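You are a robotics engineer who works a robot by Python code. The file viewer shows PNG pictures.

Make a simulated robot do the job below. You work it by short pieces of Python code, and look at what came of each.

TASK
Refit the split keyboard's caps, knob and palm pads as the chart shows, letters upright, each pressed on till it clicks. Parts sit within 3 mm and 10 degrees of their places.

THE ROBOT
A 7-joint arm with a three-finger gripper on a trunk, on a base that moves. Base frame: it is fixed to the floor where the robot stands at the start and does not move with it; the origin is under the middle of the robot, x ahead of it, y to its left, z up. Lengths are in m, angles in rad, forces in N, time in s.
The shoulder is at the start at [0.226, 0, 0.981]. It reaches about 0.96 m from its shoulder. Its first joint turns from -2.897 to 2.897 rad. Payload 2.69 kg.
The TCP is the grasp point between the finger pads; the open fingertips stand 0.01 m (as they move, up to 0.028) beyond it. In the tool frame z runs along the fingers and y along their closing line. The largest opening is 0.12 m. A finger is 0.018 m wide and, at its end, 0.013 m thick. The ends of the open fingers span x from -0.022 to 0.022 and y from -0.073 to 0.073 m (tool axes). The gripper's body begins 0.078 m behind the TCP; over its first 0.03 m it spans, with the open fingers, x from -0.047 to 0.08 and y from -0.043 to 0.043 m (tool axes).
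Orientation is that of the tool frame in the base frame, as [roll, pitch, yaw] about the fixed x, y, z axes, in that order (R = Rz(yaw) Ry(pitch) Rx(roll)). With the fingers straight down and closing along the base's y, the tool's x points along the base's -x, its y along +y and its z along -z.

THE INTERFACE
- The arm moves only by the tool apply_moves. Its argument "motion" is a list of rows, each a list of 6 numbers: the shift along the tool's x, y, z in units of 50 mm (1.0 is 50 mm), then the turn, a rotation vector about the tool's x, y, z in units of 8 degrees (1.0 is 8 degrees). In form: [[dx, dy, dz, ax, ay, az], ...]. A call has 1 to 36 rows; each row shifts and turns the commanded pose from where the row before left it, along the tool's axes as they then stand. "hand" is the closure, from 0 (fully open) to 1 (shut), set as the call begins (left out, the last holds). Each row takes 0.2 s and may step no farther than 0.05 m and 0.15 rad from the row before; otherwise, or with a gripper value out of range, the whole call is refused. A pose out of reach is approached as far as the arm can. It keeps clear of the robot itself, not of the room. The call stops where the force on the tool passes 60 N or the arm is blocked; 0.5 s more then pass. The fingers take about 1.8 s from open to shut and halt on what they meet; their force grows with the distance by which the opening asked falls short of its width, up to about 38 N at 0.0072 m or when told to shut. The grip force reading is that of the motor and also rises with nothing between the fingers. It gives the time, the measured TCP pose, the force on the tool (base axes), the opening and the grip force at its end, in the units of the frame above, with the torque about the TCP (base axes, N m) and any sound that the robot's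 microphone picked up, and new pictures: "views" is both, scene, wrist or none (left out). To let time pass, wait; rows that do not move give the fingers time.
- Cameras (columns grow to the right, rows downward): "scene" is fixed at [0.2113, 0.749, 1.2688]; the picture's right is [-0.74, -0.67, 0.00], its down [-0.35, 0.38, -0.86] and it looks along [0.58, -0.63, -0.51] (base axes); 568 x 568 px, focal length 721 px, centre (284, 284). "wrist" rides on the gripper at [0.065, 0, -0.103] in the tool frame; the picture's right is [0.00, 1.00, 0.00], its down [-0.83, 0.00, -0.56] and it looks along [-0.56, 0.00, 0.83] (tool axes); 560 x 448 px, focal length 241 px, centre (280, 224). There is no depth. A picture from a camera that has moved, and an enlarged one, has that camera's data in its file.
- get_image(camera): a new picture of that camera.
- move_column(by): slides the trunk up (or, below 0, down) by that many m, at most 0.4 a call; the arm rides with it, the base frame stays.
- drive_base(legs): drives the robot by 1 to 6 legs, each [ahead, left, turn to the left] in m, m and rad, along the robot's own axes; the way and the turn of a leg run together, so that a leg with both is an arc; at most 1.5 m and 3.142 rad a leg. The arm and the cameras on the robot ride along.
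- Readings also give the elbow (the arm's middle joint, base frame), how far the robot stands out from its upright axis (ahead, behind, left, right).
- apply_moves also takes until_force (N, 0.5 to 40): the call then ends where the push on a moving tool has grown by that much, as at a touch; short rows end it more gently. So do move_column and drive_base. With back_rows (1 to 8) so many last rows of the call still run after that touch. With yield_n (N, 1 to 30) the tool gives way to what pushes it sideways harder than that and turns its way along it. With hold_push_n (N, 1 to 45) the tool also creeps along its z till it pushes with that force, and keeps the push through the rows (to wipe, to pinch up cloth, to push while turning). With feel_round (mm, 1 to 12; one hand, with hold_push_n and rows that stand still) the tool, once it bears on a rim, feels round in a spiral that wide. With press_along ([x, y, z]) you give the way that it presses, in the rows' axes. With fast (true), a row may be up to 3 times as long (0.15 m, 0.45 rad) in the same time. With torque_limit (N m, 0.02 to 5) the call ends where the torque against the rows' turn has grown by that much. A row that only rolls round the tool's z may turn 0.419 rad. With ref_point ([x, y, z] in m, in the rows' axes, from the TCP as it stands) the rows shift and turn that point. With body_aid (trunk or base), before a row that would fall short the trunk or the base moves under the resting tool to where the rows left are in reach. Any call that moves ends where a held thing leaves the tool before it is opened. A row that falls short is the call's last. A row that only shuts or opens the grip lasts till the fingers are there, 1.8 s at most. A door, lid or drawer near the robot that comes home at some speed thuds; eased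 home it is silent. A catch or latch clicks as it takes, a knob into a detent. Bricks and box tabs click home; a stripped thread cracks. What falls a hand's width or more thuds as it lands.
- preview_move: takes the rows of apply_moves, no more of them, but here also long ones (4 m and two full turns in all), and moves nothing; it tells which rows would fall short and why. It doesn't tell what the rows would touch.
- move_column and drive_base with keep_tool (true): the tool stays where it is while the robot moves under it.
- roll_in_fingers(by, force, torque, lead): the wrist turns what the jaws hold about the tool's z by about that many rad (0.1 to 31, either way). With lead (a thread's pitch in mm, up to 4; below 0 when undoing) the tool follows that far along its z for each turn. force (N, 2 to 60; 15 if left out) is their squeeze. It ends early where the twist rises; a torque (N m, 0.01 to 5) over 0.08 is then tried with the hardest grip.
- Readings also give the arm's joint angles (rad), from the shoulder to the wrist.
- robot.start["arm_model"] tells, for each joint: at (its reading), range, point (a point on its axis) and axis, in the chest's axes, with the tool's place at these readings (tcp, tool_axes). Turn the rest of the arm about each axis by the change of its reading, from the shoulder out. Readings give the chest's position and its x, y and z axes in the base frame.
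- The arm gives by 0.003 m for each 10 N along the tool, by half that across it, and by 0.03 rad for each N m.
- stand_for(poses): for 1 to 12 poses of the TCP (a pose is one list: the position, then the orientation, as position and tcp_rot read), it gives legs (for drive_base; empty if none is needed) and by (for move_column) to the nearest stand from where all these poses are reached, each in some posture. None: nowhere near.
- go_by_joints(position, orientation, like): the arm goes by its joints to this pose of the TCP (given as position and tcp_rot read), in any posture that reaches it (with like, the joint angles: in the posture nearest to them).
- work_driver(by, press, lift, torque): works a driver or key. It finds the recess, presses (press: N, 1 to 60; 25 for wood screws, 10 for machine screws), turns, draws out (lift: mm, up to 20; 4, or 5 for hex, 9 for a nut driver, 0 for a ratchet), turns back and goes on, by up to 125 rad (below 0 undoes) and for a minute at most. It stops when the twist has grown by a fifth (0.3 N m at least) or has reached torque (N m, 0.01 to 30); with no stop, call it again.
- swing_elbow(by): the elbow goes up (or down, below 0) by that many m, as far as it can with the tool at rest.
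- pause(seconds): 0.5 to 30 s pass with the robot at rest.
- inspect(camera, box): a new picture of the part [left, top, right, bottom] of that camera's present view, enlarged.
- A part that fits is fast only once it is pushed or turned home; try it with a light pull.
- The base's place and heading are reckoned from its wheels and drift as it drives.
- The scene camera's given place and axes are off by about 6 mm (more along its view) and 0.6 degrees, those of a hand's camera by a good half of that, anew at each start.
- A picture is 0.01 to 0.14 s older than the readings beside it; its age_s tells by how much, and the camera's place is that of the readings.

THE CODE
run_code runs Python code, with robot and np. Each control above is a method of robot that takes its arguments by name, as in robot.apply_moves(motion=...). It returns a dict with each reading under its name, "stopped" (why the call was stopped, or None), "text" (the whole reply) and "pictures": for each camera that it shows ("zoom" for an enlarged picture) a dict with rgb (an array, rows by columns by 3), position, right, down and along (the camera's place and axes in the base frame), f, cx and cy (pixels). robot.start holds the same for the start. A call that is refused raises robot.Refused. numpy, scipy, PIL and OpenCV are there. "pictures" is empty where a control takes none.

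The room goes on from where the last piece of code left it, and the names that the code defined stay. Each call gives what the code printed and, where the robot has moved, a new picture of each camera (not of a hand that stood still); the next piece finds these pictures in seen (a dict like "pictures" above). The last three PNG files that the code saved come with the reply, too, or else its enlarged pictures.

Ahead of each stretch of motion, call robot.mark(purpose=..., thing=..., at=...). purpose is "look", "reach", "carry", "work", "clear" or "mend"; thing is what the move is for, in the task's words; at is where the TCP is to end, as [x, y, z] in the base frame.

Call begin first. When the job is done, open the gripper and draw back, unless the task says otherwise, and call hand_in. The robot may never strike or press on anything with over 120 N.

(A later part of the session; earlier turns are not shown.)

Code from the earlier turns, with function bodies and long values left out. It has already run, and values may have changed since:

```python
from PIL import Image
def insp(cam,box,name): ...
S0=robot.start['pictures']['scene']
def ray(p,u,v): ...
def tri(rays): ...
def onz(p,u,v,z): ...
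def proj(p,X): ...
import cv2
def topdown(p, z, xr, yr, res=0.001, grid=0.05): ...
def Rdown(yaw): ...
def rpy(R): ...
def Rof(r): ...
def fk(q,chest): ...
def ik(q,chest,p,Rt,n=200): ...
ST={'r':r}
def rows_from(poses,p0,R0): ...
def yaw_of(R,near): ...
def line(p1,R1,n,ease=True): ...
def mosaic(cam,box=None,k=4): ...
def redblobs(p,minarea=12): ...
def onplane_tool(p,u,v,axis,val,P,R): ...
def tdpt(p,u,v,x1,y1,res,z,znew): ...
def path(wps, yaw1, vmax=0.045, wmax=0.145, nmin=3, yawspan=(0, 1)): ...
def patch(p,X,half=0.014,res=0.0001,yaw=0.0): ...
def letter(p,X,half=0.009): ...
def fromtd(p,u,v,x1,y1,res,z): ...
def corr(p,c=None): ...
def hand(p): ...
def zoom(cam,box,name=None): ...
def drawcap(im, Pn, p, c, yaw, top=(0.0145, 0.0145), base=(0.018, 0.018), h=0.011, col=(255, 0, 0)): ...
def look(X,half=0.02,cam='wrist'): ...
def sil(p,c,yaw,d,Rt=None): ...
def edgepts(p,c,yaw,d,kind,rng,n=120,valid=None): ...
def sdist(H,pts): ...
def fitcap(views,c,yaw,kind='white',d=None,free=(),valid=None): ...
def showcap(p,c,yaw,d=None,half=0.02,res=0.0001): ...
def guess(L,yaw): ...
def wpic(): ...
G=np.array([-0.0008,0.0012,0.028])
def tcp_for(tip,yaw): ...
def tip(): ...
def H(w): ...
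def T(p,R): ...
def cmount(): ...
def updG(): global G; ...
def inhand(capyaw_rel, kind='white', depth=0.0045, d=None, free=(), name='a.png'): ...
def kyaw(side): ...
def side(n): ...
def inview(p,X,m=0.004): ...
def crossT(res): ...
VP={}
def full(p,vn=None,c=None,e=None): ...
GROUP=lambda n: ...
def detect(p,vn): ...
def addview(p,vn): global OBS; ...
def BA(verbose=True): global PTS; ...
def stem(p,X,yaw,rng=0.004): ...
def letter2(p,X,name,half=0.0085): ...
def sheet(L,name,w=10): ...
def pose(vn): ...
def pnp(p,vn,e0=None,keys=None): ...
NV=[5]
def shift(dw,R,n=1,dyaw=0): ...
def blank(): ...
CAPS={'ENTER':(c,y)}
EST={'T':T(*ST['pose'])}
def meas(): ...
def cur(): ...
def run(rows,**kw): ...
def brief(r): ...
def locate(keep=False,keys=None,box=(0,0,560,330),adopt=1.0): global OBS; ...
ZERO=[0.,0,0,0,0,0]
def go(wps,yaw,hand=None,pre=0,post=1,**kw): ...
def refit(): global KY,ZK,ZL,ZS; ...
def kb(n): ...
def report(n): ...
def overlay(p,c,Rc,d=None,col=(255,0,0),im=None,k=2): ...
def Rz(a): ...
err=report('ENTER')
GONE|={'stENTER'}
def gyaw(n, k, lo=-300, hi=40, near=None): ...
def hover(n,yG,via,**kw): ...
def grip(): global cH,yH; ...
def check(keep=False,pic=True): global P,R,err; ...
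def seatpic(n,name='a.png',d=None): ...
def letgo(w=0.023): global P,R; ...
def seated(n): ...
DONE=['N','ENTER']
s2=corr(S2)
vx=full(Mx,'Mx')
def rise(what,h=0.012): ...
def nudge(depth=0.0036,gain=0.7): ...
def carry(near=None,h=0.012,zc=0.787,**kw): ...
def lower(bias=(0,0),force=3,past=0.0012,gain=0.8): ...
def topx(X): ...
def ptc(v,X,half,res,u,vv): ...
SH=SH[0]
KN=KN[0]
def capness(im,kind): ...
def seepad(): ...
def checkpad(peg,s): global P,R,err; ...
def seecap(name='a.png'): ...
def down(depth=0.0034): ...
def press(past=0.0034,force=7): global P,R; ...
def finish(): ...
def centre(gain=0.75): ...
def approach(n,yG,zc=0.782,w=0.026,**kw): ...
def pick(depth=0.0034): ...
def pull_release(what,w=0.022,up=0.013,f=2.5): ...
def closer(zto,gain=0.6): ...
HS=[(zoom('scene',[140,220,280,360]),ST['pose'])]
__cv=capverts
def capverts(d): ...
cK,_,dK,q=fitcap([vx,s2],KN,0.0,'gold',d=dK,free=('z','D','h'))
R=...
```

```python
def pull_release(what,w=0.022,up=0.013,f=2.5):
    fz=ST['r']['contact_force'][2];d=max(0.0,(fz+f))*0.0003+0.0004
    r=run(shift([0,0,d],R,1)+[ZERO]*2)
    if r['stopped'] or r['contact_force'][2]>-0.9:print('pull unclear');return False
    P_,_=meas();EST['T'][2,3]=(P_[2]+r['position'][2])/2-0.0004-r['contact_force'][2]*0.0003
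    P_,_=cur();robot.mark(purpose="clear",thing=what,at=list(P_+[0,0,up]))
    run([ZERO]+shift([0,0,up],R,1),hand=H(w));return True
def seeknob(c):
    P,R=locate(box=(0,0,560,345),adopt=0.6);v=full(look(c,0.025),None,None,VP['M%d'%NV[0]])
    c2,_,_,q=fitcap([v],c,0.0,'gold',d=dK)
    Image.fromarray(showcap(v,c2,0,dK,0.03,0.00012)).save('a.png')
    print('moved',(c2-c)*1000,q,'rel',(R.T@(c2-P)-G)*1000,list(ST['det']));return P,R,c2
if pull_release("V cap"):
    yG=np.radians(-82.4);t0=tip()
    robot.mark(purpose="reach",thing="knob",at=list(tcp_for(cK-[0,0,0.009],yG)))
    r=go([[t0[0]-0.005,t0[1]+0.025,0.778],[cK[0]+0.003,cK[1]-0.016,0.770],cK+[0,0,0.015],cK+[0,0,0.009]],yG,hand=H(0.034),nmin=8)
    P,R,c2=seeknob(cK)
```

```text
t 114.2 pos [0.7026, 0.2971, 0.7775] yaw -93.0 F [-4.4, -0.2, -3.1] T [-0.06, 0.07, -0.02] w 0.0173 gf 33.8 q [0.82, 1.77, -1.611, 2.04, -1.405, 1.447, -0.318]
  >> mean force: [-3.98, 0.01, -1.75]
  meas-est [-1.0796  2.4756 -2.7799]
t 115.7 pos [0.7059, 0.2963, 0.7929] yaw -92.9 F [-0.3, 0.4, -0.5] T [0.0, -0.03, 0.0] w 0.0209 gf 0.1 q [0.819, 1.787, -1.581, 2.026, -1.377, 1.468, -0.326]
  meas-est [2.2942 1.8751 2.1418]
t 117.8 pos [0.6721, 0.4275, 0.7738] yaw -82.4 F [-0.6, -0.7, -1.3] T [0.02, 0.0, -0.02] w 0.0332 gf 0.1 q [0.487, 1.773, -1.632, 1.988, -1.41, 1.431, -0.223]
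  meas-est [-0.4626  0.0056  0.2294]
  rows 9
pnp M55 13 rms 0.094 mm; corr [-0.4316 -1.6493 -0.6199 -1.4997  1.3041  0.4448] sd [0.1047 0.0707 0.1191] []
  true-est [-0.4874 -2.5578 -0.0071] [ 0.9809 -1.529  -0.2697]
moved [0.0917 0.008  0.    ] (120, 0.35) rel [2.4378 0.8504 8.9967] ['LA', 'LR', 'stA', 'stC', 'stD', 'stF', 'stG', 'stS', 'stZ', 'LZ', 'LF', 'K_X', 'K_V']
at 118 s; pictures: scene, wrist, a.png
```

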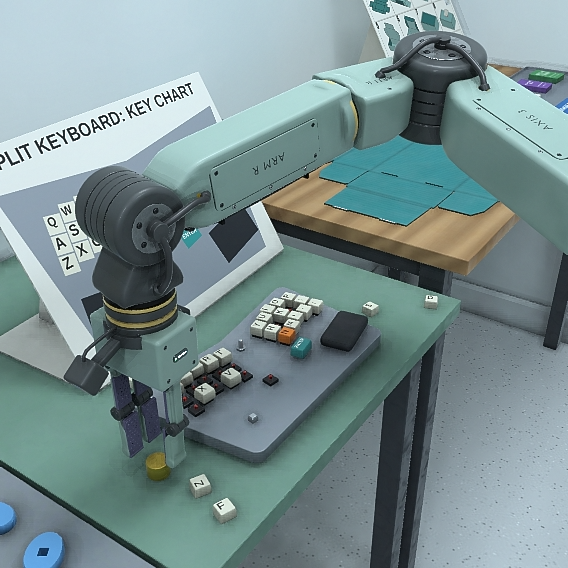

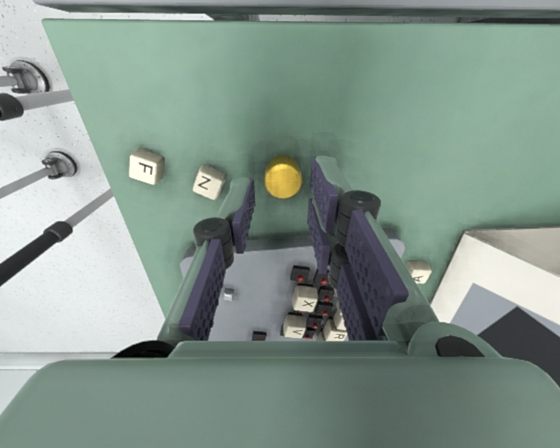

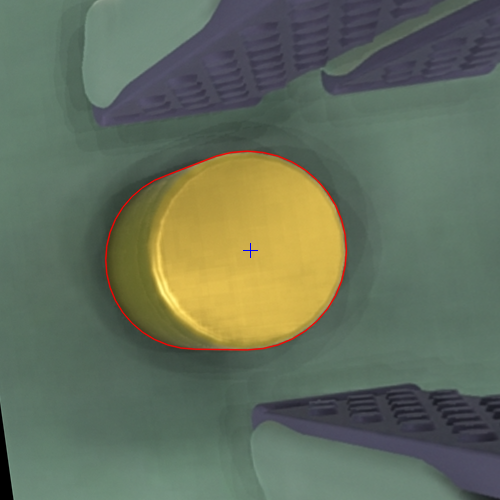

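```python
Pe,Re=cur();d=Re.T@(c2-Pe)-G+[0,0,0.009]
r=run([list(d*[0.8,0.8,0.5]/0.05)+[0,0,0],list(d*[0.2,0.2,0.5]/0.05)+[0,0,0],ZERO])
P,R,c2=seeknob(cK)
o=R.T@(c2-P)-G
if abs(o[0])<0.0025 and abs(o[1])<0.003:
    r=run([ZERO],hand=H(0.015))
    P,R,c2=seeknob(c2);cH=R.T@(c2-P);dep=G[2]-cH[2]
```

```text
t 118.6 pos [0.672, 0.4322, 0.7571] yaw -82.4 F [0.0, -0.3, -0.1] T [0.0, -0.01, -0.01] w 0.0332 gf 0.0 q [0.473, 1.752, -1.665, 1.986, -1.443, 1.408, -0.213]
  meas-est [0.0087 3.9211 1.0539]
pnp M56 7 rms 0.058 mm; corr [-1.8269 -1.3847 -0.2392 -0.512  -0.1261  0.3882] sd [0.1118 0.0756 0.1399] []
  true-est [-0.7789  0.8263  0.7221] [ 1.9817 -2.6659  0.5294]
moved [0.0211 0.0116 0.    ] (120, 0.51) rel [-0.943   0.5323 -8.2766] ['stA', 'stD', 'stS', 'stZ', 'LZ', 'LF', 'K_X']
t 119.8 pos [0.6719, 0.4321, 0.7572] yaw -82.4 F [0.5, 0.3, 0.3] T [0.02, 0.01, -0.01] w 0.0236 gf 36.7 q [0.475, 1.752, -1.665, 1.986, -1.443, 1.408, -0.213]
  >> mean force: [-0.09, 0.07, -0.14]
  meas-est [0.3772 3.2923 0.7602]
pnp M57 8 rms 0.059 mm; corr [-1.8416 -1.3648 -0.2263 -0.5112  0.4648  0.1588] sd [0.091  0.0727 0.1307] []
  true-est [-0.424   0.1844  0.481 ] [ 0.3462  0.4573 -0.4106]
moved [-0.2845  0.0371  0.    ] (120, 0.88) rel [-0.7473  0.3938 -8.0851] ['LA', 'stA', 'stD', 'stS', 'stZ', 'LZ', 'LF', 'K_X']
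at 120 s; pictures: scene, wrist, a.png
```

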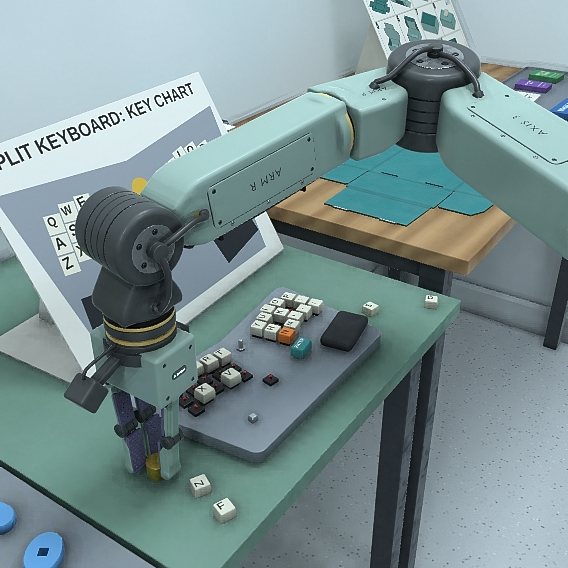

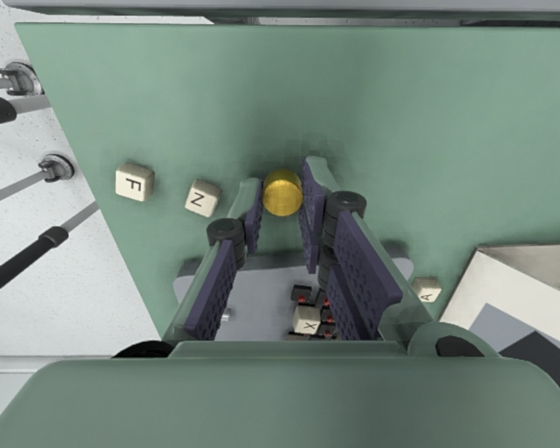

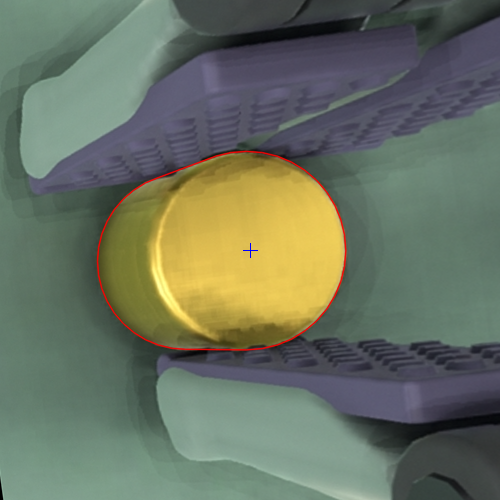

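```python
hK=0.0175;yP=ST['yaw']
tp=SH+[0,0,hK+0.006]-Rdown(yP)@(cH-G);t0=tip()
robot.mark(purpose="carry",thing="knob",at=list(tcp_for(tp-[0,0,0.017],yP)))
r=go([t0+[0,-0.002,0.028],[t0[0]+0.012,t0[1]-0.035,0.782],[tp[0]-0.004,tp[1]+0.014,0.779],tp+[0,0,0.005],tp],yP,nmin=12)
def checkknob():
    global P,R,err,cH
    P,R=locate(keys=kb,box=(0,0,560,345),adopt=0.6);cW=P+R@cH
    v=full(look(cW,0.025),None,None,VP['M%d'%NV[0]]);c2,_,_,q=fitcap([v],cW,0.0,'gold',d=dK);print('slip',(c2-cW)*1000,q)
    err=c2+R[:,2]*hK-SH
    print('bottom-shaft top mm',err*1000,'tilt',R[:2,2],list(ST['det']))
    zs=corr(look(SH,0.03,'scene'));im=np.ascontiguousarray(zs['rgb'].copy())
    cv2.polylines(im,[np.round(sil(zs,c2,0,dK)*16).astype(np.int32)],True,(255,0,0),1,cv2.LINE_AA,4);Image.fromarray(im).save('b.png')
checkknob()
```

```text
t 122.7 pos [0.7459, 0.2392, 0.7965] yaw -82.3 F [0.7, 0.3, -0.1] T [-0.01, -0.01, 0.01] w 0.0236 gf 36.3 q [0.897, 1.765, -1.583, 1.911, -1.389, 1.497, -0.702]
  meas-est [2.4388 1.5316 1.2647]
  rows 13
pnp M58 20 rms 0.059 mm; corr [-1.1204 -0.8414 -0.8749  0.1599 -0.2067 -1.2356] sd [0.0674 0.048  0.0803] []
  true-est [ 2.089  -0.4645 -0.1058] [-0.3375  2.413   1.3366]
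slip [-0.0717  0.0301  0.    ] (120, 1.14)
bottom-shaft top mm [ 1.9255 -0.4466  5.893 ] tilt [-0.0024 -0.0003] ['LE', 'LO', 'LP', 'LR', 'LT', 'LU', 'LY', 'stB', 'stC', 'stD', 'stF', 'stG', 'stJ', 'stL', 'stSPACE', 'K_,', 'K_.', 'K_/', 'K_I', 'K_K']
at 123 s; pictures: scene, wrist, b.png
```

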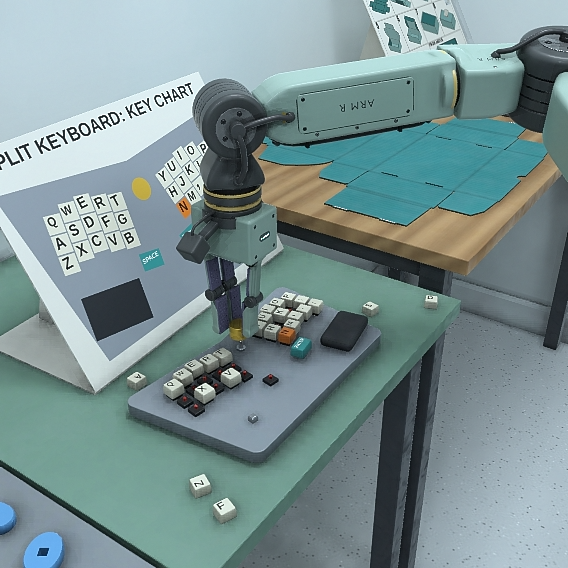

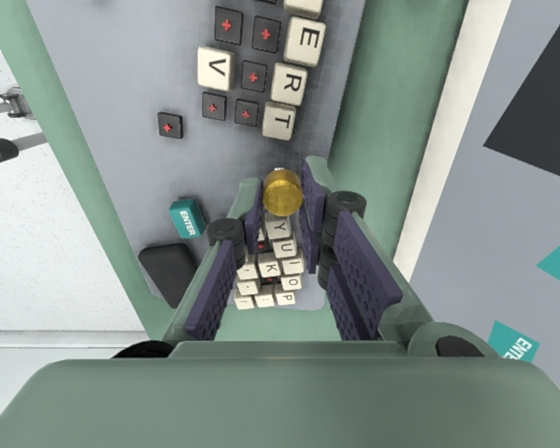

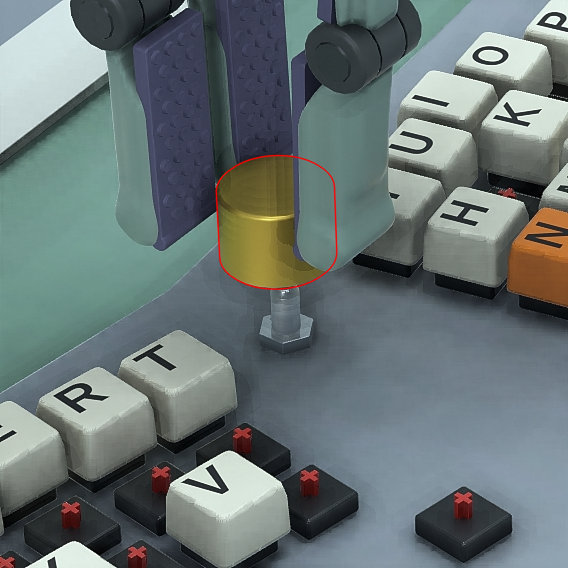

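```python
robot.mark(purpose="work",thing="knob",at=list(P-err-[0,0,0.011]))
r=run(shift([-err[0]*0.65,-err[1]*0.65,-0.003],R,1)+shift([0,0,-0.011],R,4)+shift([0,0,-0.007],R,5),until_force=10)
checkknob()
```

```text
t 125.4 pos [0.7432, 0.2401, 0.777] yaw -82.3 F [-3.1, -3.4, 2.4] T [-0.03, 0.02, 0.01] w 0.0234 gf 36.1 q [0.894, 1.747, -1.614, 1.922, -1.419, 1.477, -0.689]
  >> heard: snap
  >> stopped in row 10: the force on the tool changed by as much as was asked; the commanded pose now lies on the row's line, as far along as the tool got
  meas-est [0. 0. 0.]
pnp M59 20 rms 0.06 mm; corr [-1.1465 -0.2041 -1.126  -0.6163 -1.121  -2.2292] sd [0.0463 0.0349 0.0736] []
  true-est [-0.029  -1.8892 -0.0135] [-4.1937 -0.4825 -1.9625]
slip [-0.0337  0.1863  0.    ] (120, 1.36)
bottom-shaft top mm [ -0.0512   0.0248 -10.6394] tilt [-0.0019 -0.0045] ['LE', 'LO', 'LP', 'LR', 'LT', 'LU', 'LY', 'stB', 'stC', 'stD', 'stF', 'stG', 'stJ', 'stL', 'stSPACE', 'K_,', 'K_.', 'K_/', 'K_I', 'K_K']
at 125 s; pictures: scene, wrist, b.png
```

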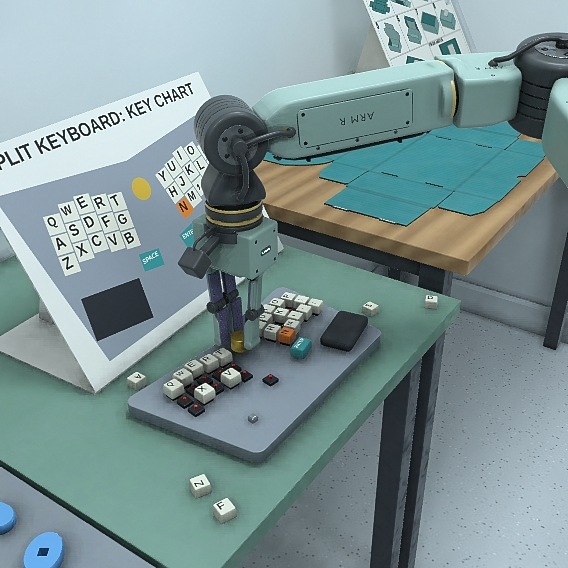

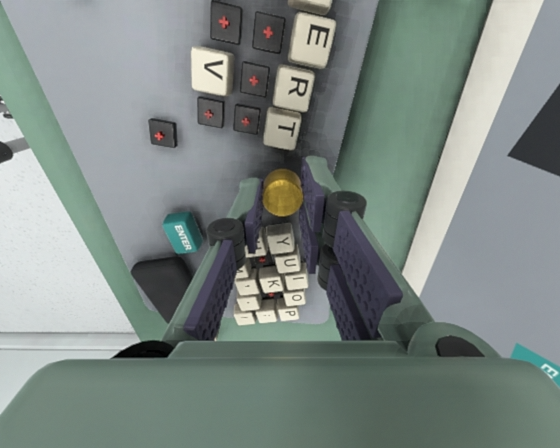

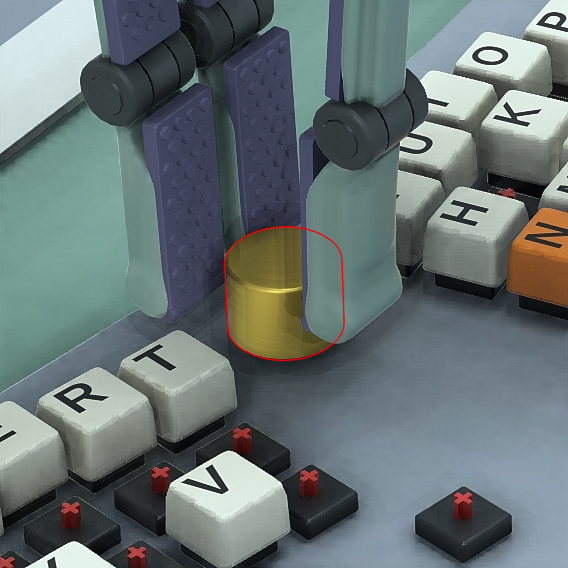

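```python
DONE.append('knob')
if pull_release("knob",w=0.030,up=0.02):approach('Z',gyaw('Z',-2),zc=0.786,nmin=11)
```

```text
t 126.0 pos [0.7432, 0.2402, 0.777] yaw -82.5 F [-2.8, -5.1, -1.5] T [-0.07, 0.01, 0.04] w 0.0234 gf 36.3 q [0.892, 1.749, -1.614, 1.922, -1.419, 1.478, -0.686]
  >> mean force: [-3.64, -5.02, -1.09]
  meas-est [-0.5476  0.987  -1.8835]
t 127.5 pos [0.7464, 0.2402, 0.8005] yaw -82.4 F [-0.3, -1.0, 0.3] T [0.01, -0.03, 0.03] w 0.0285 gf 0.0 q [0.897, 1.772, -1.573, 1.911, -1.379, 1.501, -0.7]
  meas-est [1.889  2.2893 2.533 ]
t 130.4 pos [0.6238, 0.4175, 0.771] yaw -109.1 F [-0.3, 0.4, -0.1] T [-0.03, 0.01, 0.0] w 0.0248 gf 0.1 q [0.532, 1.84, -1.651, 2.15, -1.386, 1.351, 0.347]
  meas-est [0.1212 1.9281 2.4821]
  rows 12
pnp M60 16 rms 0.068 mm; corr [ 0.0677 -0.8098 -0.2047 -0.8118 -0.7967 -1.0291] sd [0.0823 0.0797 0.1268] []
  true-est [ 0.0374 -0.0747  2.246 ] [ 6.7816 -0.816   7.0828]
cap moved [0.1133 0.028  0.    ] -0.4 (120, 0.53) free z 0.16 | rel to tips [-0.1464  0.0991 11.2474] dyaw -0.8 ['LE', 'LQ', 'LR', 'LT', 'LW', 'stA', 'stC', 'stD', 'stF', 'stG', 'stS', 'stZ', 'LZ', 'LF', 'K_X', 'K_V']
at 130 s; pictures: scene, wrist, a.png
```

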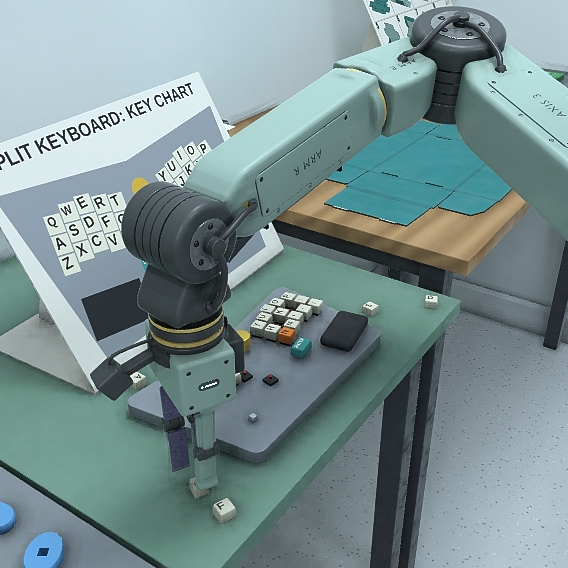

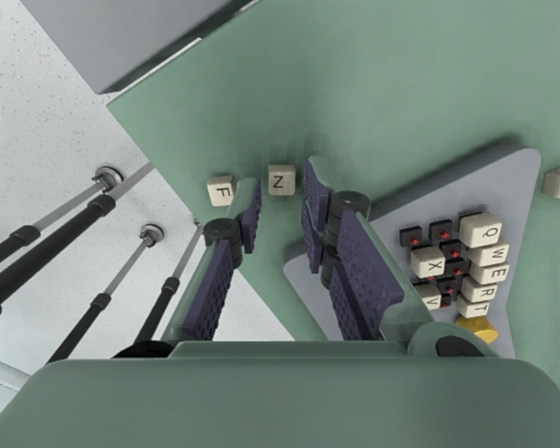

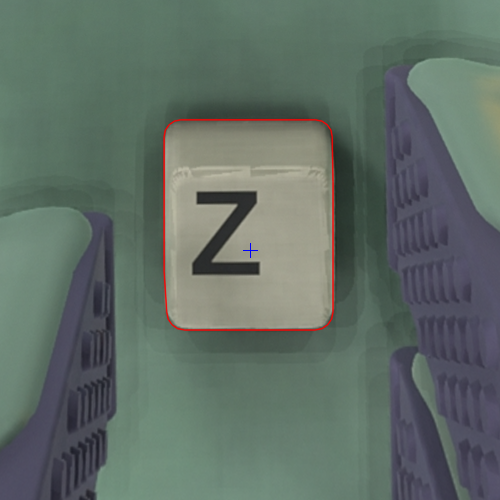

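```python
def setdown(force=3,past=0.0012):
    if np.linalg.norm(err[:2])>0.0022:closer(0.0095)
    if np.linalg.norm(err[:2])>0.0022:return False
    lower(force=force,past=past,gain=0.7)
    hh=(P+R@cH)[2]-ZK
    if 'snap' not in ST['r']['text'] and hh<0.0045 and np.linalg.norm(err[:2])>0.0011:centre(0.95)
    return True
if pick():
    carry(near=-182,nmin=11)
    HS.append((zoom('scene',[70,220,230,380],'c.png'),ST['pose']))
    if setdown():print(finish())
```

```text
t 131.2 pos [0.624, 0.4182, 0.757] yaw -109.1 F [-0.7, -0.7, 0.0] T [0.0, 0.01, -0.02] w 0.0248 gf 0.0 q [0.525, 1.826, -1.681, 2.152, -1.414, 1.335, 0.354]
  meas-est [0.7772 2.8237 1.5624]
pnp M61 16 rms 0.07 mm; corr [-1.2664 -1.595  -0.7106  0.68    0.3744 -0.1342] sd [0.069  0.0778 0.1149] []
  true-est [-0.0903  0.0852  1.4984] [-1.4854 -0.0102  0.5415]
cap moved [0.2808 0.0116 0.    ] -0.2 (120, 0.82) free z 0.07 | rel to tips [ 0.0161  0.2659 -1.9022] dyaw -0.6 ['LE', 'LQ', 'LR', 'LT', 'LW', 'stA', 'stC', 'stD', 'stF', 'stG', 'stS', 'stZ', 'LZ', 'LF', 'K_X', 'K_V']
t 131.8 pos [0.6208, 0.4173, 0.7559] yaw -109.1 F [-0.4, 0.1, -0.2] T [0.02, 0.01, -0.01] w 0.0248 gf 0.0 q [0.527, 1.824, -1.684, 2.155, -1.419, 1.332, 0.356]
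  meas-est [-1.3153  1.5889  0.4596]
pnp M62 16 rms 0.062 mm; corr [-0.603  -0.9221  0.1517 -0.0137  0.4673  0.01  ] sd [0.0672 0.0772 0.1134] []
  true-est [-0.4611 -0.7418  0.6564] [ 0.8888 -0.2327 -0.1396]
cap moved [0.332  0.0041 0.    ] 0.1 (120, 0.51) free z -0.02 | rel to tips [ 0.8631  0.4661 -3.3375] dyaw -0.35 ['LE', 'LQ', 'LR', 'LT', 'LW', 'stA', 'stC', 'stD', 'stF', 'stG', 'stS', 'stZ', 'LZ', 'LF', 'K_X', 'K_V']
t 132.8 pos [0.623, 0.4176, 0.7554] yaw -109.6 F [-0.6, 0.1, 0.6] T [0.01, -0.01, 0.04] w 0.0177 gf 34.7 q [0.525, 1.824, -1.684, 2.152, -1.417, 1.332, 0.363]
  >> mean force: [0.03, 0.05, 0.01]
  meas-est [ 0.7437  2.5504 -0.419 ]
in hand [-0.036  -0.0584 -3.3375] yaw -180.29 (119, 0.72)
in hand [-0.2717 -0.1006 -2.8365] yaw -180.18 (119, 0.53)
t 135.8 pos [0.6958, 0.3543, 0.7943] yaw -182.5 F [-0.1, -0.2, 0.6] T [-0.01, 0.04, 0.01] w 0.0177 gf 34.3 q [0.672, 1.894, -1.653, 2.005, -1.306, 1.368, 1.333]
  meas-est [-1.293   1.168  -0.9137]
  rows 14
pnp M63 13 rms 0.044 mm; corr [-0.3062 -1.0714  0.617  -0.089   0.5854  0.3057] sd [0.0806 0.0788 0.1706] []
  true-est [-1.2569 -1.0351 -0.3701] [-4.7249  3.0862 -4.6712]
bottom-stem mm [-1.3725 -1.2117 11.6302] above home 15.25 tilt [-0.0031 -0.0047] yaw err -0.27
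t 138.0 pos [0.6972, 0.3554, 0.7828] yaw -182.4 F [-0.2, 0.5, 0.2] T [0.03, 0.02, 0.02] w 0.0177 gf 34.3 q [0.66, 1.88, -1.677, 2.002, -1.328, 1.353, 1.337]
  >> stopped in row 8: the force on the tool changed by as much as was asked; the commanded pose now lies on the row's line, as far along as the tool got
  meas-est [0. 0. 0.]
pnp M64 13 rms 0.053 mm; corr [-0.661  -1.3318  0.9047 -1.2545  1.6053 -0.4631] sd [0.0699 0.0651 0.1706] []
  true-est [ 0.1376 -1.9702  0.3641] [ 0.0047 -1.0798  1.2946]
bottom-stem mm [ 0.6258  0.6149 -0.5161] above home 3.11 tilt [-0.002  -0.0047] yaw err -0.19
t 139.0 pos [0.6988, 0.3565, 0.7863] yaw -182.3 F [-0.4, -0.3, 0.4] T [-0.02, -0.04, -0.03] w 0.0222 gf 0.0 q [0.656, 1.883, -1.67, 2.0, -1.321, 1.358, 1.339]
  meas-est [ 0.3941  3.4136 -1.0002]
pnp M65 13 rms 0.046 mm; corr [-0.1898 -1.6307  0.0339 -1.3823  0.4501 -1.0188] sd [0.0721 0.0693 0.1758] []
  true-est [-0.0654  1.4879 -0.9131] [1.1775 0.1544 0.1778]
tips over seated tops mm 3.5865794057021727
letter off its place (if 1 mm proud) mm [0.2788 0.0933 0.    ]
t 140.7 pos [0.6971, 0.3559, 0.7815] yaw -182.3 F [0.0, 0.0, 4.1] T [0.0, 0.06, -0.05] w 0.0028 gf 0.0 q [0.658, 1.878, -1.681, 2.004, -1.33, 1.351, 1.339]
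  >> heard: snap
  meas-est [0.3641 1.5255 2.2216]
pnp M66 13 rms 0.062 mm; corr [-1.2543 -0.5201 -0.6215 -0.0547  1.1995 -0.8523] sd [0.0672 0.0631 0.1684] []
  true-est [ 0.0809 -0.3597  1.7755] [-1.0662 -0.0383  0.0659]
tips vs seated tops mm -1.6242458070684362
True
at 141 s; pictures: scene, wrist, c.png, b.png, a.png
```

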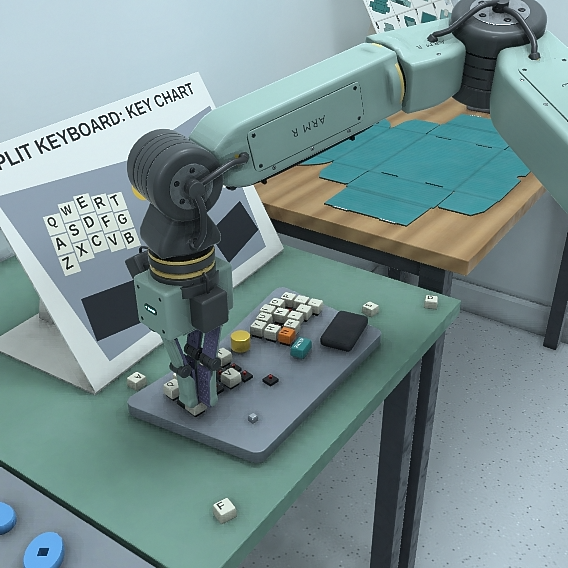

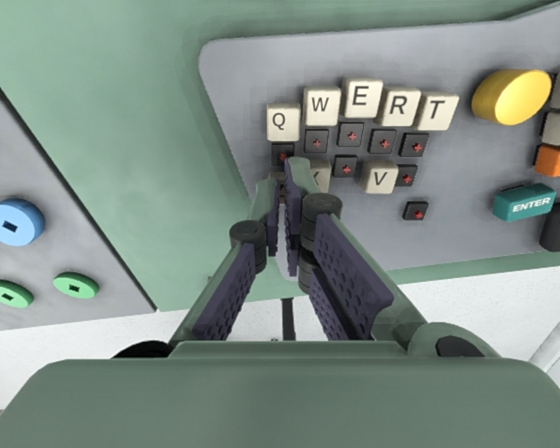

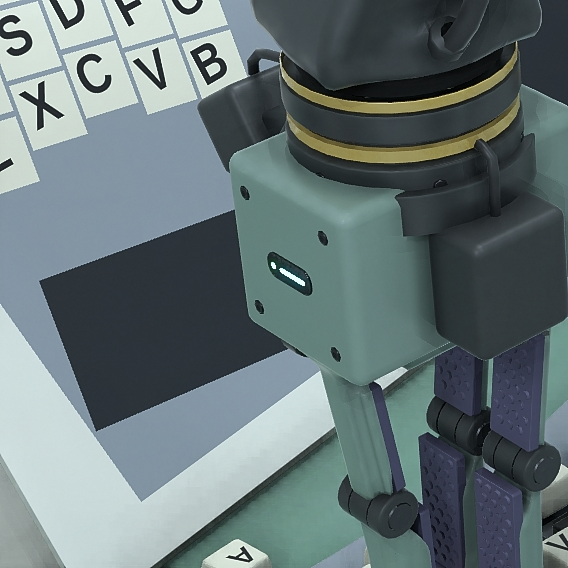

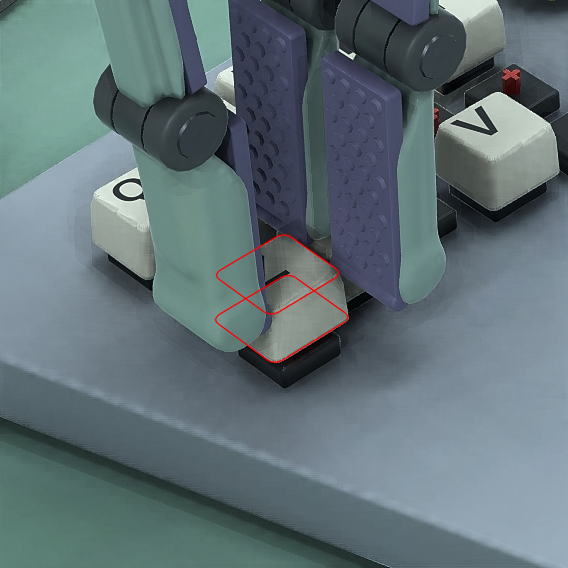

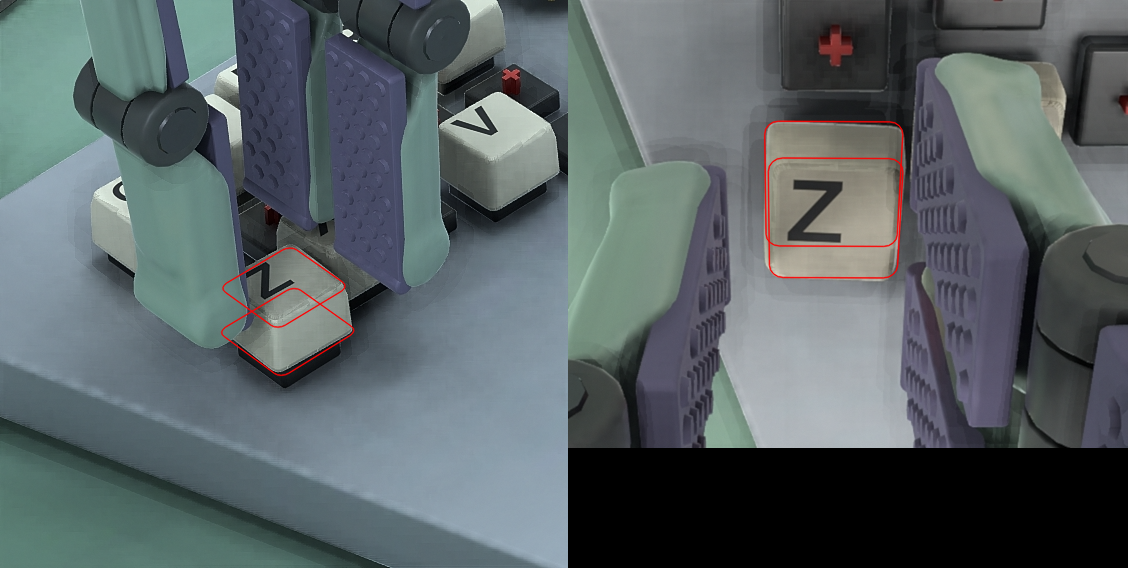

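```python
sS=corr(dict(S0,cam='scene'))
# board: corners of its left pad print and its lower left corner, scene (start picture) against the wrist mosaic Mx (shown turned by 180 deg, 1680 x 1050)
def mx(u,v):return ray(vx,1680-u,1050-v)
k=280/568
def sz(u,v):return ray(sS,u*k,100+v*k)
pts=[tri([mx(1214,247),sz(282,362)]),tri([mx(1186,362),sz(311,440)]),tri([mx(1003,435),sz(223,529)]),tri([mx(1487,282),sz(464,331)]),tri([mx(1501,179),sz(424,270)]),tri([mx(1668,107),sz(487,205)]),tri([mx(1327,177),sz(324,301)]),tri([mx(1483,129),sz(394,248)])]
for p_,e in pts:print(p_,round(e[0],4))
Q=np.array([p_ for p_,e in pts]);c0=Q.mean(0);nrm=np.linalg.svd(Q-c0)[2][-1];nrm*=-np.sign(nrm[0]);print('normal',nrm,np.degrees(np.arcsin(nrm[2])))
z0,(P0,R0)=HS[0];z0=corr(z0)
for uv in ((148,368),(48,293),(103,225),(198,297),(110,300)):
    print(uv,[onplane_tool(z0,*uv,1,yy,P0,R0) for yy in (-0.015,0.015)])
cA,yA=CAPS['A']
for yaw in (-175.7,4.3):
    Rr=Rdown(np.radians(yaw));Pp=tcp_for(cA-[0,0,0.0034],np.radians(yaw))
    for nm,pp in dict(cam1=[0.08,0,-0.094],cam2=[0.097,0,-0.12],body=[0.047,0,-0.078],body2=[-0.047,0,-0.078],fing=[0.022,0.014,0.026],fing2=[-0.022,0.014,0.026]).items():
        w={'cam1':0.016,'cam2':0.016,'body':0.043,'body2':0.043}.get(nm,0.013)
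        print(yaw,nm,round(min((Pp+Rr@(np.array(pp)+[0,s*w,0])-c0)@nrm for s in(-1,1))*1000,1))
```

```text
[0.8896 0.2732 0.7967] 0.0002
[0.8613 0.2781 0.7527] 0.0003
[0.8382 0.3651 0.7424] 0.0005
[0.8917 0.1142 0.7527] 0.0003
[0.9156 0.1277 0.7981] 0.0002
[0.9407 0.0395 0.811 ] 0.0001
[0.9116 0.2198 0.811 ] 0.0003
[0.9286 0.1426 0.8164] 0.0002
normal [-0.8266 -0.1474  0.5432] 32.902766091153275
(148, 368) [array([ 0.0755, -0.015 , -0.1023]), array([ 0.055 ,  0.015 , -0.0791])]
(48, 293) [array([ 0.1009, -0.015 , -0.1345]), array([ 0.0818,  0.015 , -0.1133])]
(103, 225) [array([ 0.084 , -0.015 , -0.1455]), array([ 0.0639,  0.015 , -0.125 ])]
(198, 297) [array([ 0.059 , -0.015 , -0.1151]), array([ 0.0375,  0.015 , -0.0927])]
(110, 300) [array([ 0.0843, -0.015 , -0.1253]), array([ 0.0642,  0.015 , -0.1036])]
-175.7 cam1 21.5
-175.7 cam2 21.5
-175.7 body 38.1
-175.7 body2 116.6
-175.7 fing 6.2
-175.7 fing2 43.0
4.3 cam1 154.7
4.3 cam2 183.1
4.3 body 116.2
4.3 body2 37.7
4.3 fing 40.2
4.3 fing2 3.4
at 141 s; pictures: none, as the robot has not moved
```

```python
rise("Z cap")
approach('A',gyaw('A',0),nmin=9,vmax=0.025)
zs=corr(look(cA+[0,0,0.01],0.035,'scene'));Image.fromarray(zs['rgb']).save('b.png')
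```

```text
t 141.4 pos [0.6974, 0.3548, 0.7916] yaw -182.4 F [-0.5, -0.1, 0.2] T [-0.01, -0.01, -0.01] w 0.0041 gf 0.1 q [0.665, 1.892, -1.66, 2.0, -1.309, 1.365, 1.332]
  meas-est [ 0.0771  0.5845 -0.2715]
t 143.6 pos [0.8036, 0.3546, 0.7658] yaw -175.9 F [0.6, 0.2, -0.1] T [0.0, 0.03, -0.01] w 0.0251 gf 0.0 q [0.529, 1.794, -1.737, 1.625, -1.353, 1.393, 0.984]
  meas-est [ 0.1444  0.6331 -2.6064]
  rows 10
pnp M67 16 rms 0.089 mm; corr [-0.5786 -0.2706  0.5155  0.0349 -0.3777 -2.0451] sd [0.1117 0.0562 0.1442] []
  true-est [-0.2411 -0.8199 -2.011 ] [ 2.119   0.7089 -3.9996]
cap moved [ 0.1783 -0.0012  0.    ] -0.3 (120, 0.59) free z 0.35 | rel to tips [ 0.4963 -0.7108  6.9899] dyaw -0.11 ['LA', 'LQ', 'LU', 'LW', 'LY', 'stA', 'stC', 'stD', 'stJ', 'stS', 'K_,', 'K_H', 'K_M', 'K_K', 'K_X', 'K_Z']
at 144 s; pictures: scene, wrist, a.png, b.png
```

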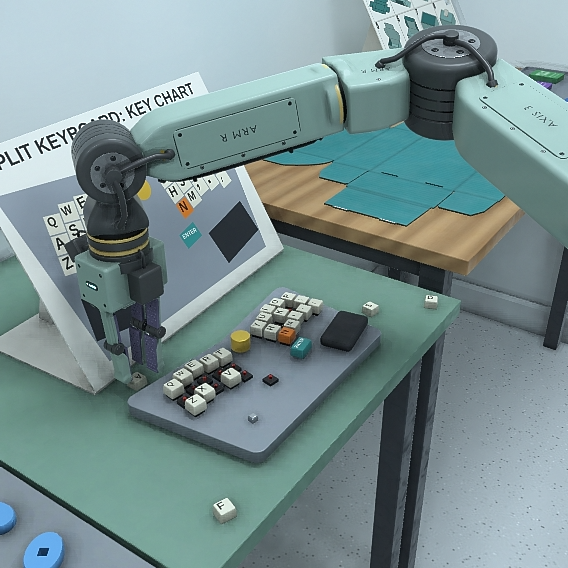

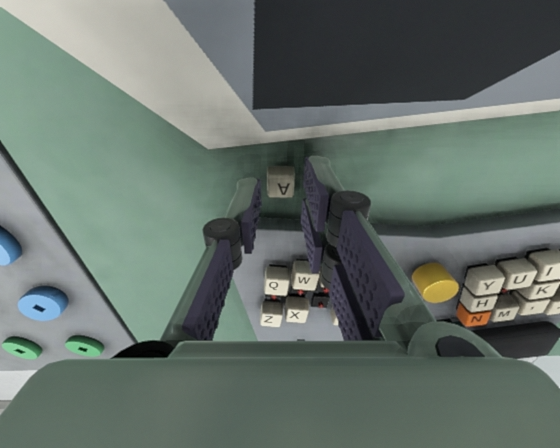

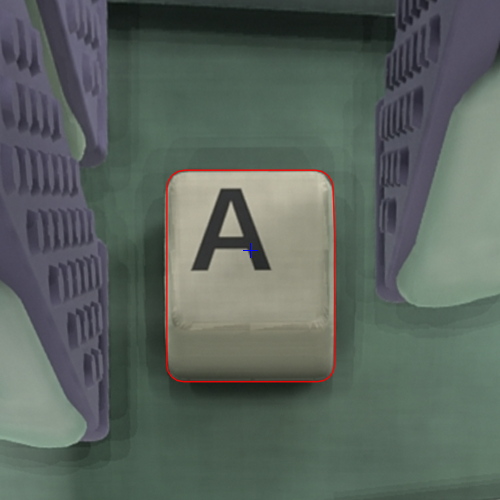

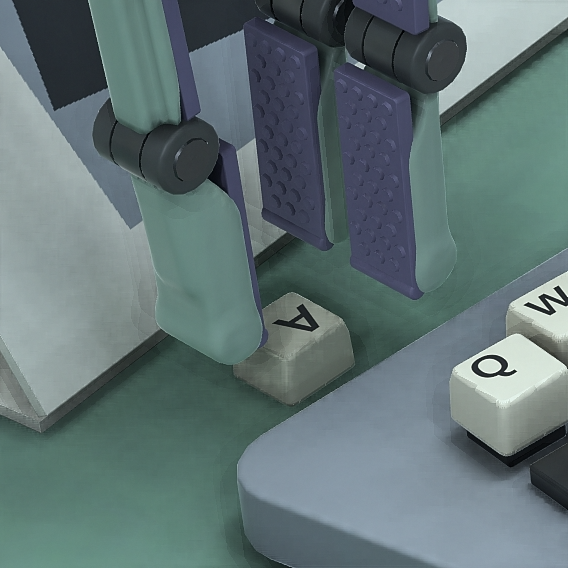

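```python
if pick():
    carry(near=0,yawspan=(0.13,0.92))
    if setdown():print(finish())
```

```text
t 144.4 pos [0.8035, 0.3535, 0.7574] yaw -175.9 F [0.3, -0.3, -0.1] T [0.0, -0.02, -0.02] w 0.0251 gf 0.2 q [0.525, 1.78, -1.751, 1.625, -1.365, 1.381, 0.986]
  meas-est [0.0859 0.2001 0.8976]
pnp M68 15 rms 0.092 mm; corr [-0.527  -0.4241  0.091   0.5797 -0.6789 -0.9255] sd [0.1092 0.0528 0.1337] []
  true-est [-0.0099 -0.7935  0.5731] [ 0.9234 -0.1355 -0.2224]
cap moved [ 0.1863 -0.173   0.    ] 0.6 (120, 0.71) free z 0.17 | rel to tips [ 0.0565 -0.594  -2.8251] dyaw 0.87 ['LA', 'LQ', 'LU', 'LW', 'LY', 'stA', 'stC', 'stD', 'stJ', 'stS', 'K_,', 'K_H', 'K_M', 'K_X', 'K_Z']
t 145.4 pos [0.8033, 0.3535, 0.7574] yaw -175.9 F [-0.8, -0.2, 0.8] T [-0.01, -0.01, -0.02] w 0.0176 gf 33.4 q [0.525, 1.78, -1.751, 1.625, -1.365, 1.381, 0.986]
  >> mean force: [0.35, 0.01, -0.1]
  meas-est [-0.0508  0.6717  0.5494]
in hand [ 0.2048  0.3479 -2.8251] yaw 1.1 (120, 0.99)
in hand [-0.1692  0.4071 -2.0438] yaw 0.77 (120, 0.81)
t 151.5 pos [0.7176, 0.3526, 0.7965] yaw -3.5 F [0.6, 0.0, 0.1] T [0.03, 0.01, -0.01] w 0.0176 gf 32.2 q [0.658, 1.691, -1.527, 1.936, -1.44, 1.569, -1.803]
  meas-est [0.1473 1.6792 1.1887]
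  rows 30
pnp M69 19 rms 0.109 mm; corr [ 0.0762 -2.3416 -1.0288  0.9956 -1.4615 -1.4168] sd [0.0988 0.0439 0.1501] [('K_Z', np.float64(0.27))]
  true-est [ 0.3544 -1.0324  0.5011] [1.8032 1.8631 0.6861]
bottom-stem mm [ 0.2838 -0.9647 12.503 ] above home 16.13 tilt [-0.0019  0.0018] yaw err 0.04
t 153.8 pos [0.717, 0.3546, 0.7826] yaw -3.6 F [-0.1, -0.1, 0.7] T [0.0, 0.03, -0.01] w 0.0176 gf 32.8 q [0.653, 1.676, -1.552, 1.937, -1.463, 1.553, -1.798]
  >> stopped in row 9: the force on the tool changed by as much as was asked; the commanded pose now lies on the row's line, as far along as the tool got
  meas-est [0. 0. 0.]
pnp M70 18 rms 0.121 mm; corr [-0.2732 -1.0196  0.6674  2.1602 -1.5162  0.2867] sd [0.0902 0.045  0.1411] [('K_H', np.float64(0.25)), ('K_Z', np.float64(0.34))]
  true-est [ 0.4047 -2.4136  0.361 ] [ 0.4647 -0.0885 -1.0243]
bottom-stem mm [ 0.4324  0.3272 -0.9957] above home 2.63 tilt [-0.0018  0.0023] yaw err -0.02
t 154.8 pos [0.7178, 0.3535, 0.7874] yaw -3.6 F [-0.2, 0.4, -0.8] T [0.0, 0.02, 0.0] w 0.0221 gf 0.1 q [0.654, 1.681, -1.543, 1.934, -1.454, 1.559, -1.801]
  meas-est [0.2709 1.9256 0.1544]
pnp M71 17 rms 0.11 mm; corr [-0.126  -1.8117 -0.2952  1.5221 -1.3888 -0.7232] sd [0.0936 0.0467 0.1488] [('K_Z', np.float64(0.31))]
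  true-est [ 0.6983 -0.6682 -0.0333] [ 0.0037 -0.3366 -0.1166]
tips over seated tops mm 4.466551539463404
letter off its place (if 1 mm proud) mm [ 0.0947 -0.0939  0.    ]
t 156.7 pos [0.7169, 0.3533, 0.782] yaw -3.5 F [0.1, 1.8, 4.6] T [0.1, 0.01, -0.02] w 0.0037 gf 0.9 q [0.658, 1.674, -1.553, 1.944, -1.47, 1.545, -1.798]
  >> heard: snap
  meas-est [-0.658   1.7414  2.4122]
pnp M72 16 rms 0.102 mm; corr [ 0.0079 -0.7843 -0.2602  0.8181 -0.2595 -0.3757] sd [0.0948 0.0553 0.1714] []
  true-est [-0.2304 -0.0446  2.0173] [ 3.798  -3.986   1.8227]
tips vs seated tops mm -1.3825743598721019
True
at 157 s; pictures: scene, wrist, b.png, a.png
```

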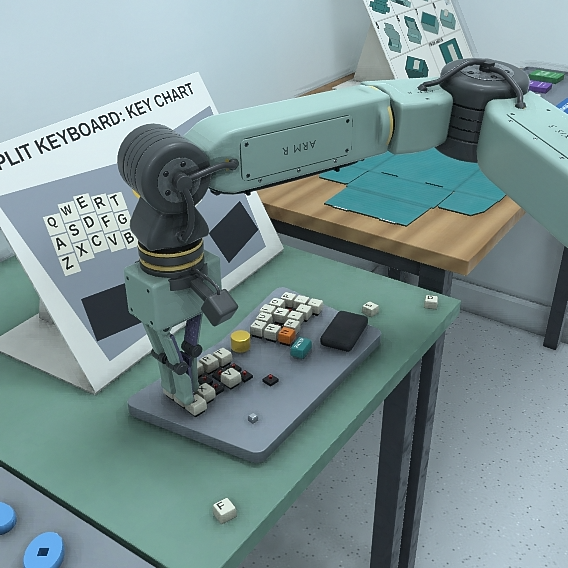

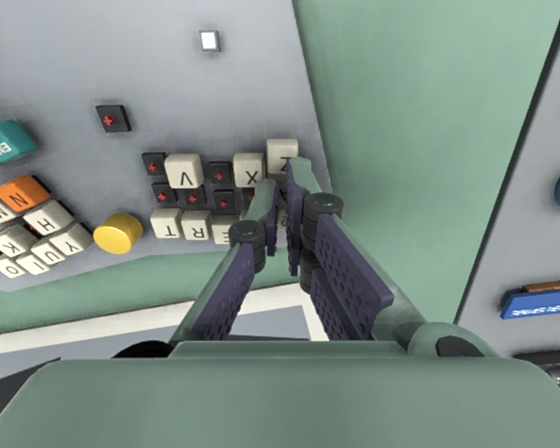

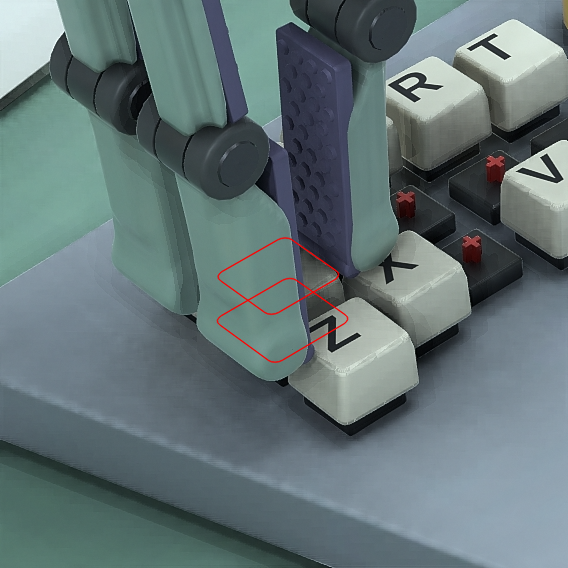

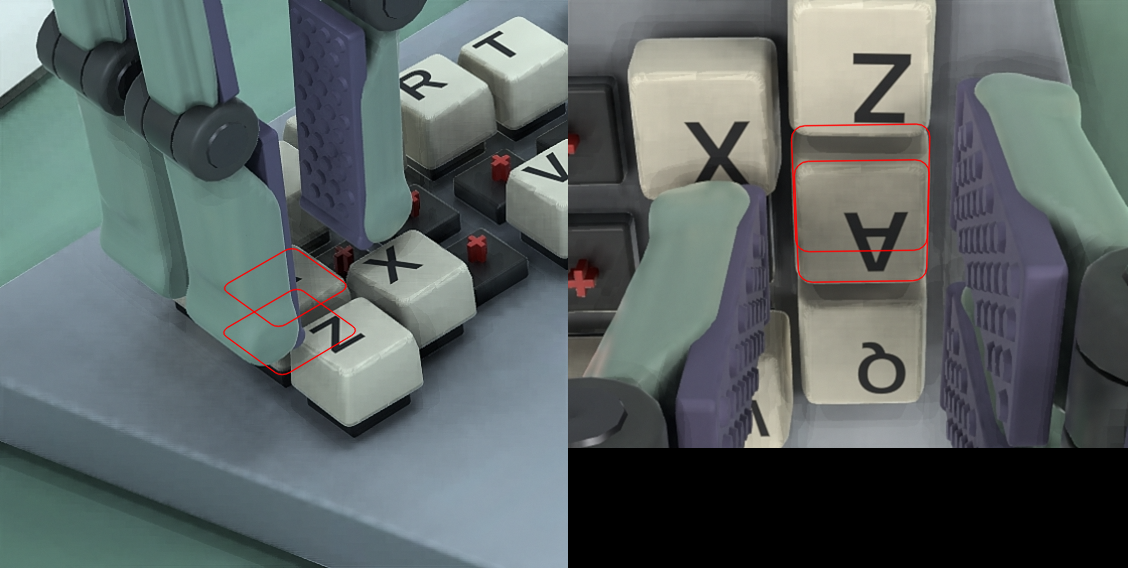

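```python
rise("A cap")
approach('F',gyaw('F',0),nmin=9)
```

```text
t 157.3 pos [0.7176, 0.3531, 0.7909] yaw -3.5 F [0.2, 0.3, 0.3] T [0.0, 0.0, 0.0] w 0.0045 gf 0.0 q [0.656, 1.688, -1.536, 1.937, -1.449, 1.56, -1.801]
  meas-est [ 0.4363  1.9506 -0.198 ]
t 159.5 pos [0.5805, 0.4233, 0.7688] yaw -12.8 F [0.3, 0.8, 0.0] T [0.01, 0.0, 0.02] w 0.0253 gf 0.0 q [0.513, 1.71, -1.574, 2.25, -1.457, 1.482, -1.189]
  meas-est [-1.9995  2.4853  0.1233]
  rows 10
pnp M73 4 rms 0.053 mm; corr [-0.7441 -2.0094 -0.0035  0.4548 -0.7487 -0.8044] sd [0.1652 0.1014 0.3096] []
  true-est [-1.8697 -0.4144 -0.0704] [-2.2076  4.3125  4.5566]
cap moved [-0.0556 -0.1807  0.    ] -0.9 (120, 0.81) free z -0.13 | rel to tips [-1.8569  0.7513  8.9213] dyaw -1.17 ['stB', 'stSPACE', 'LF', 'K_Z']
at 160 s; pictures: scene, wrist, a.png
```

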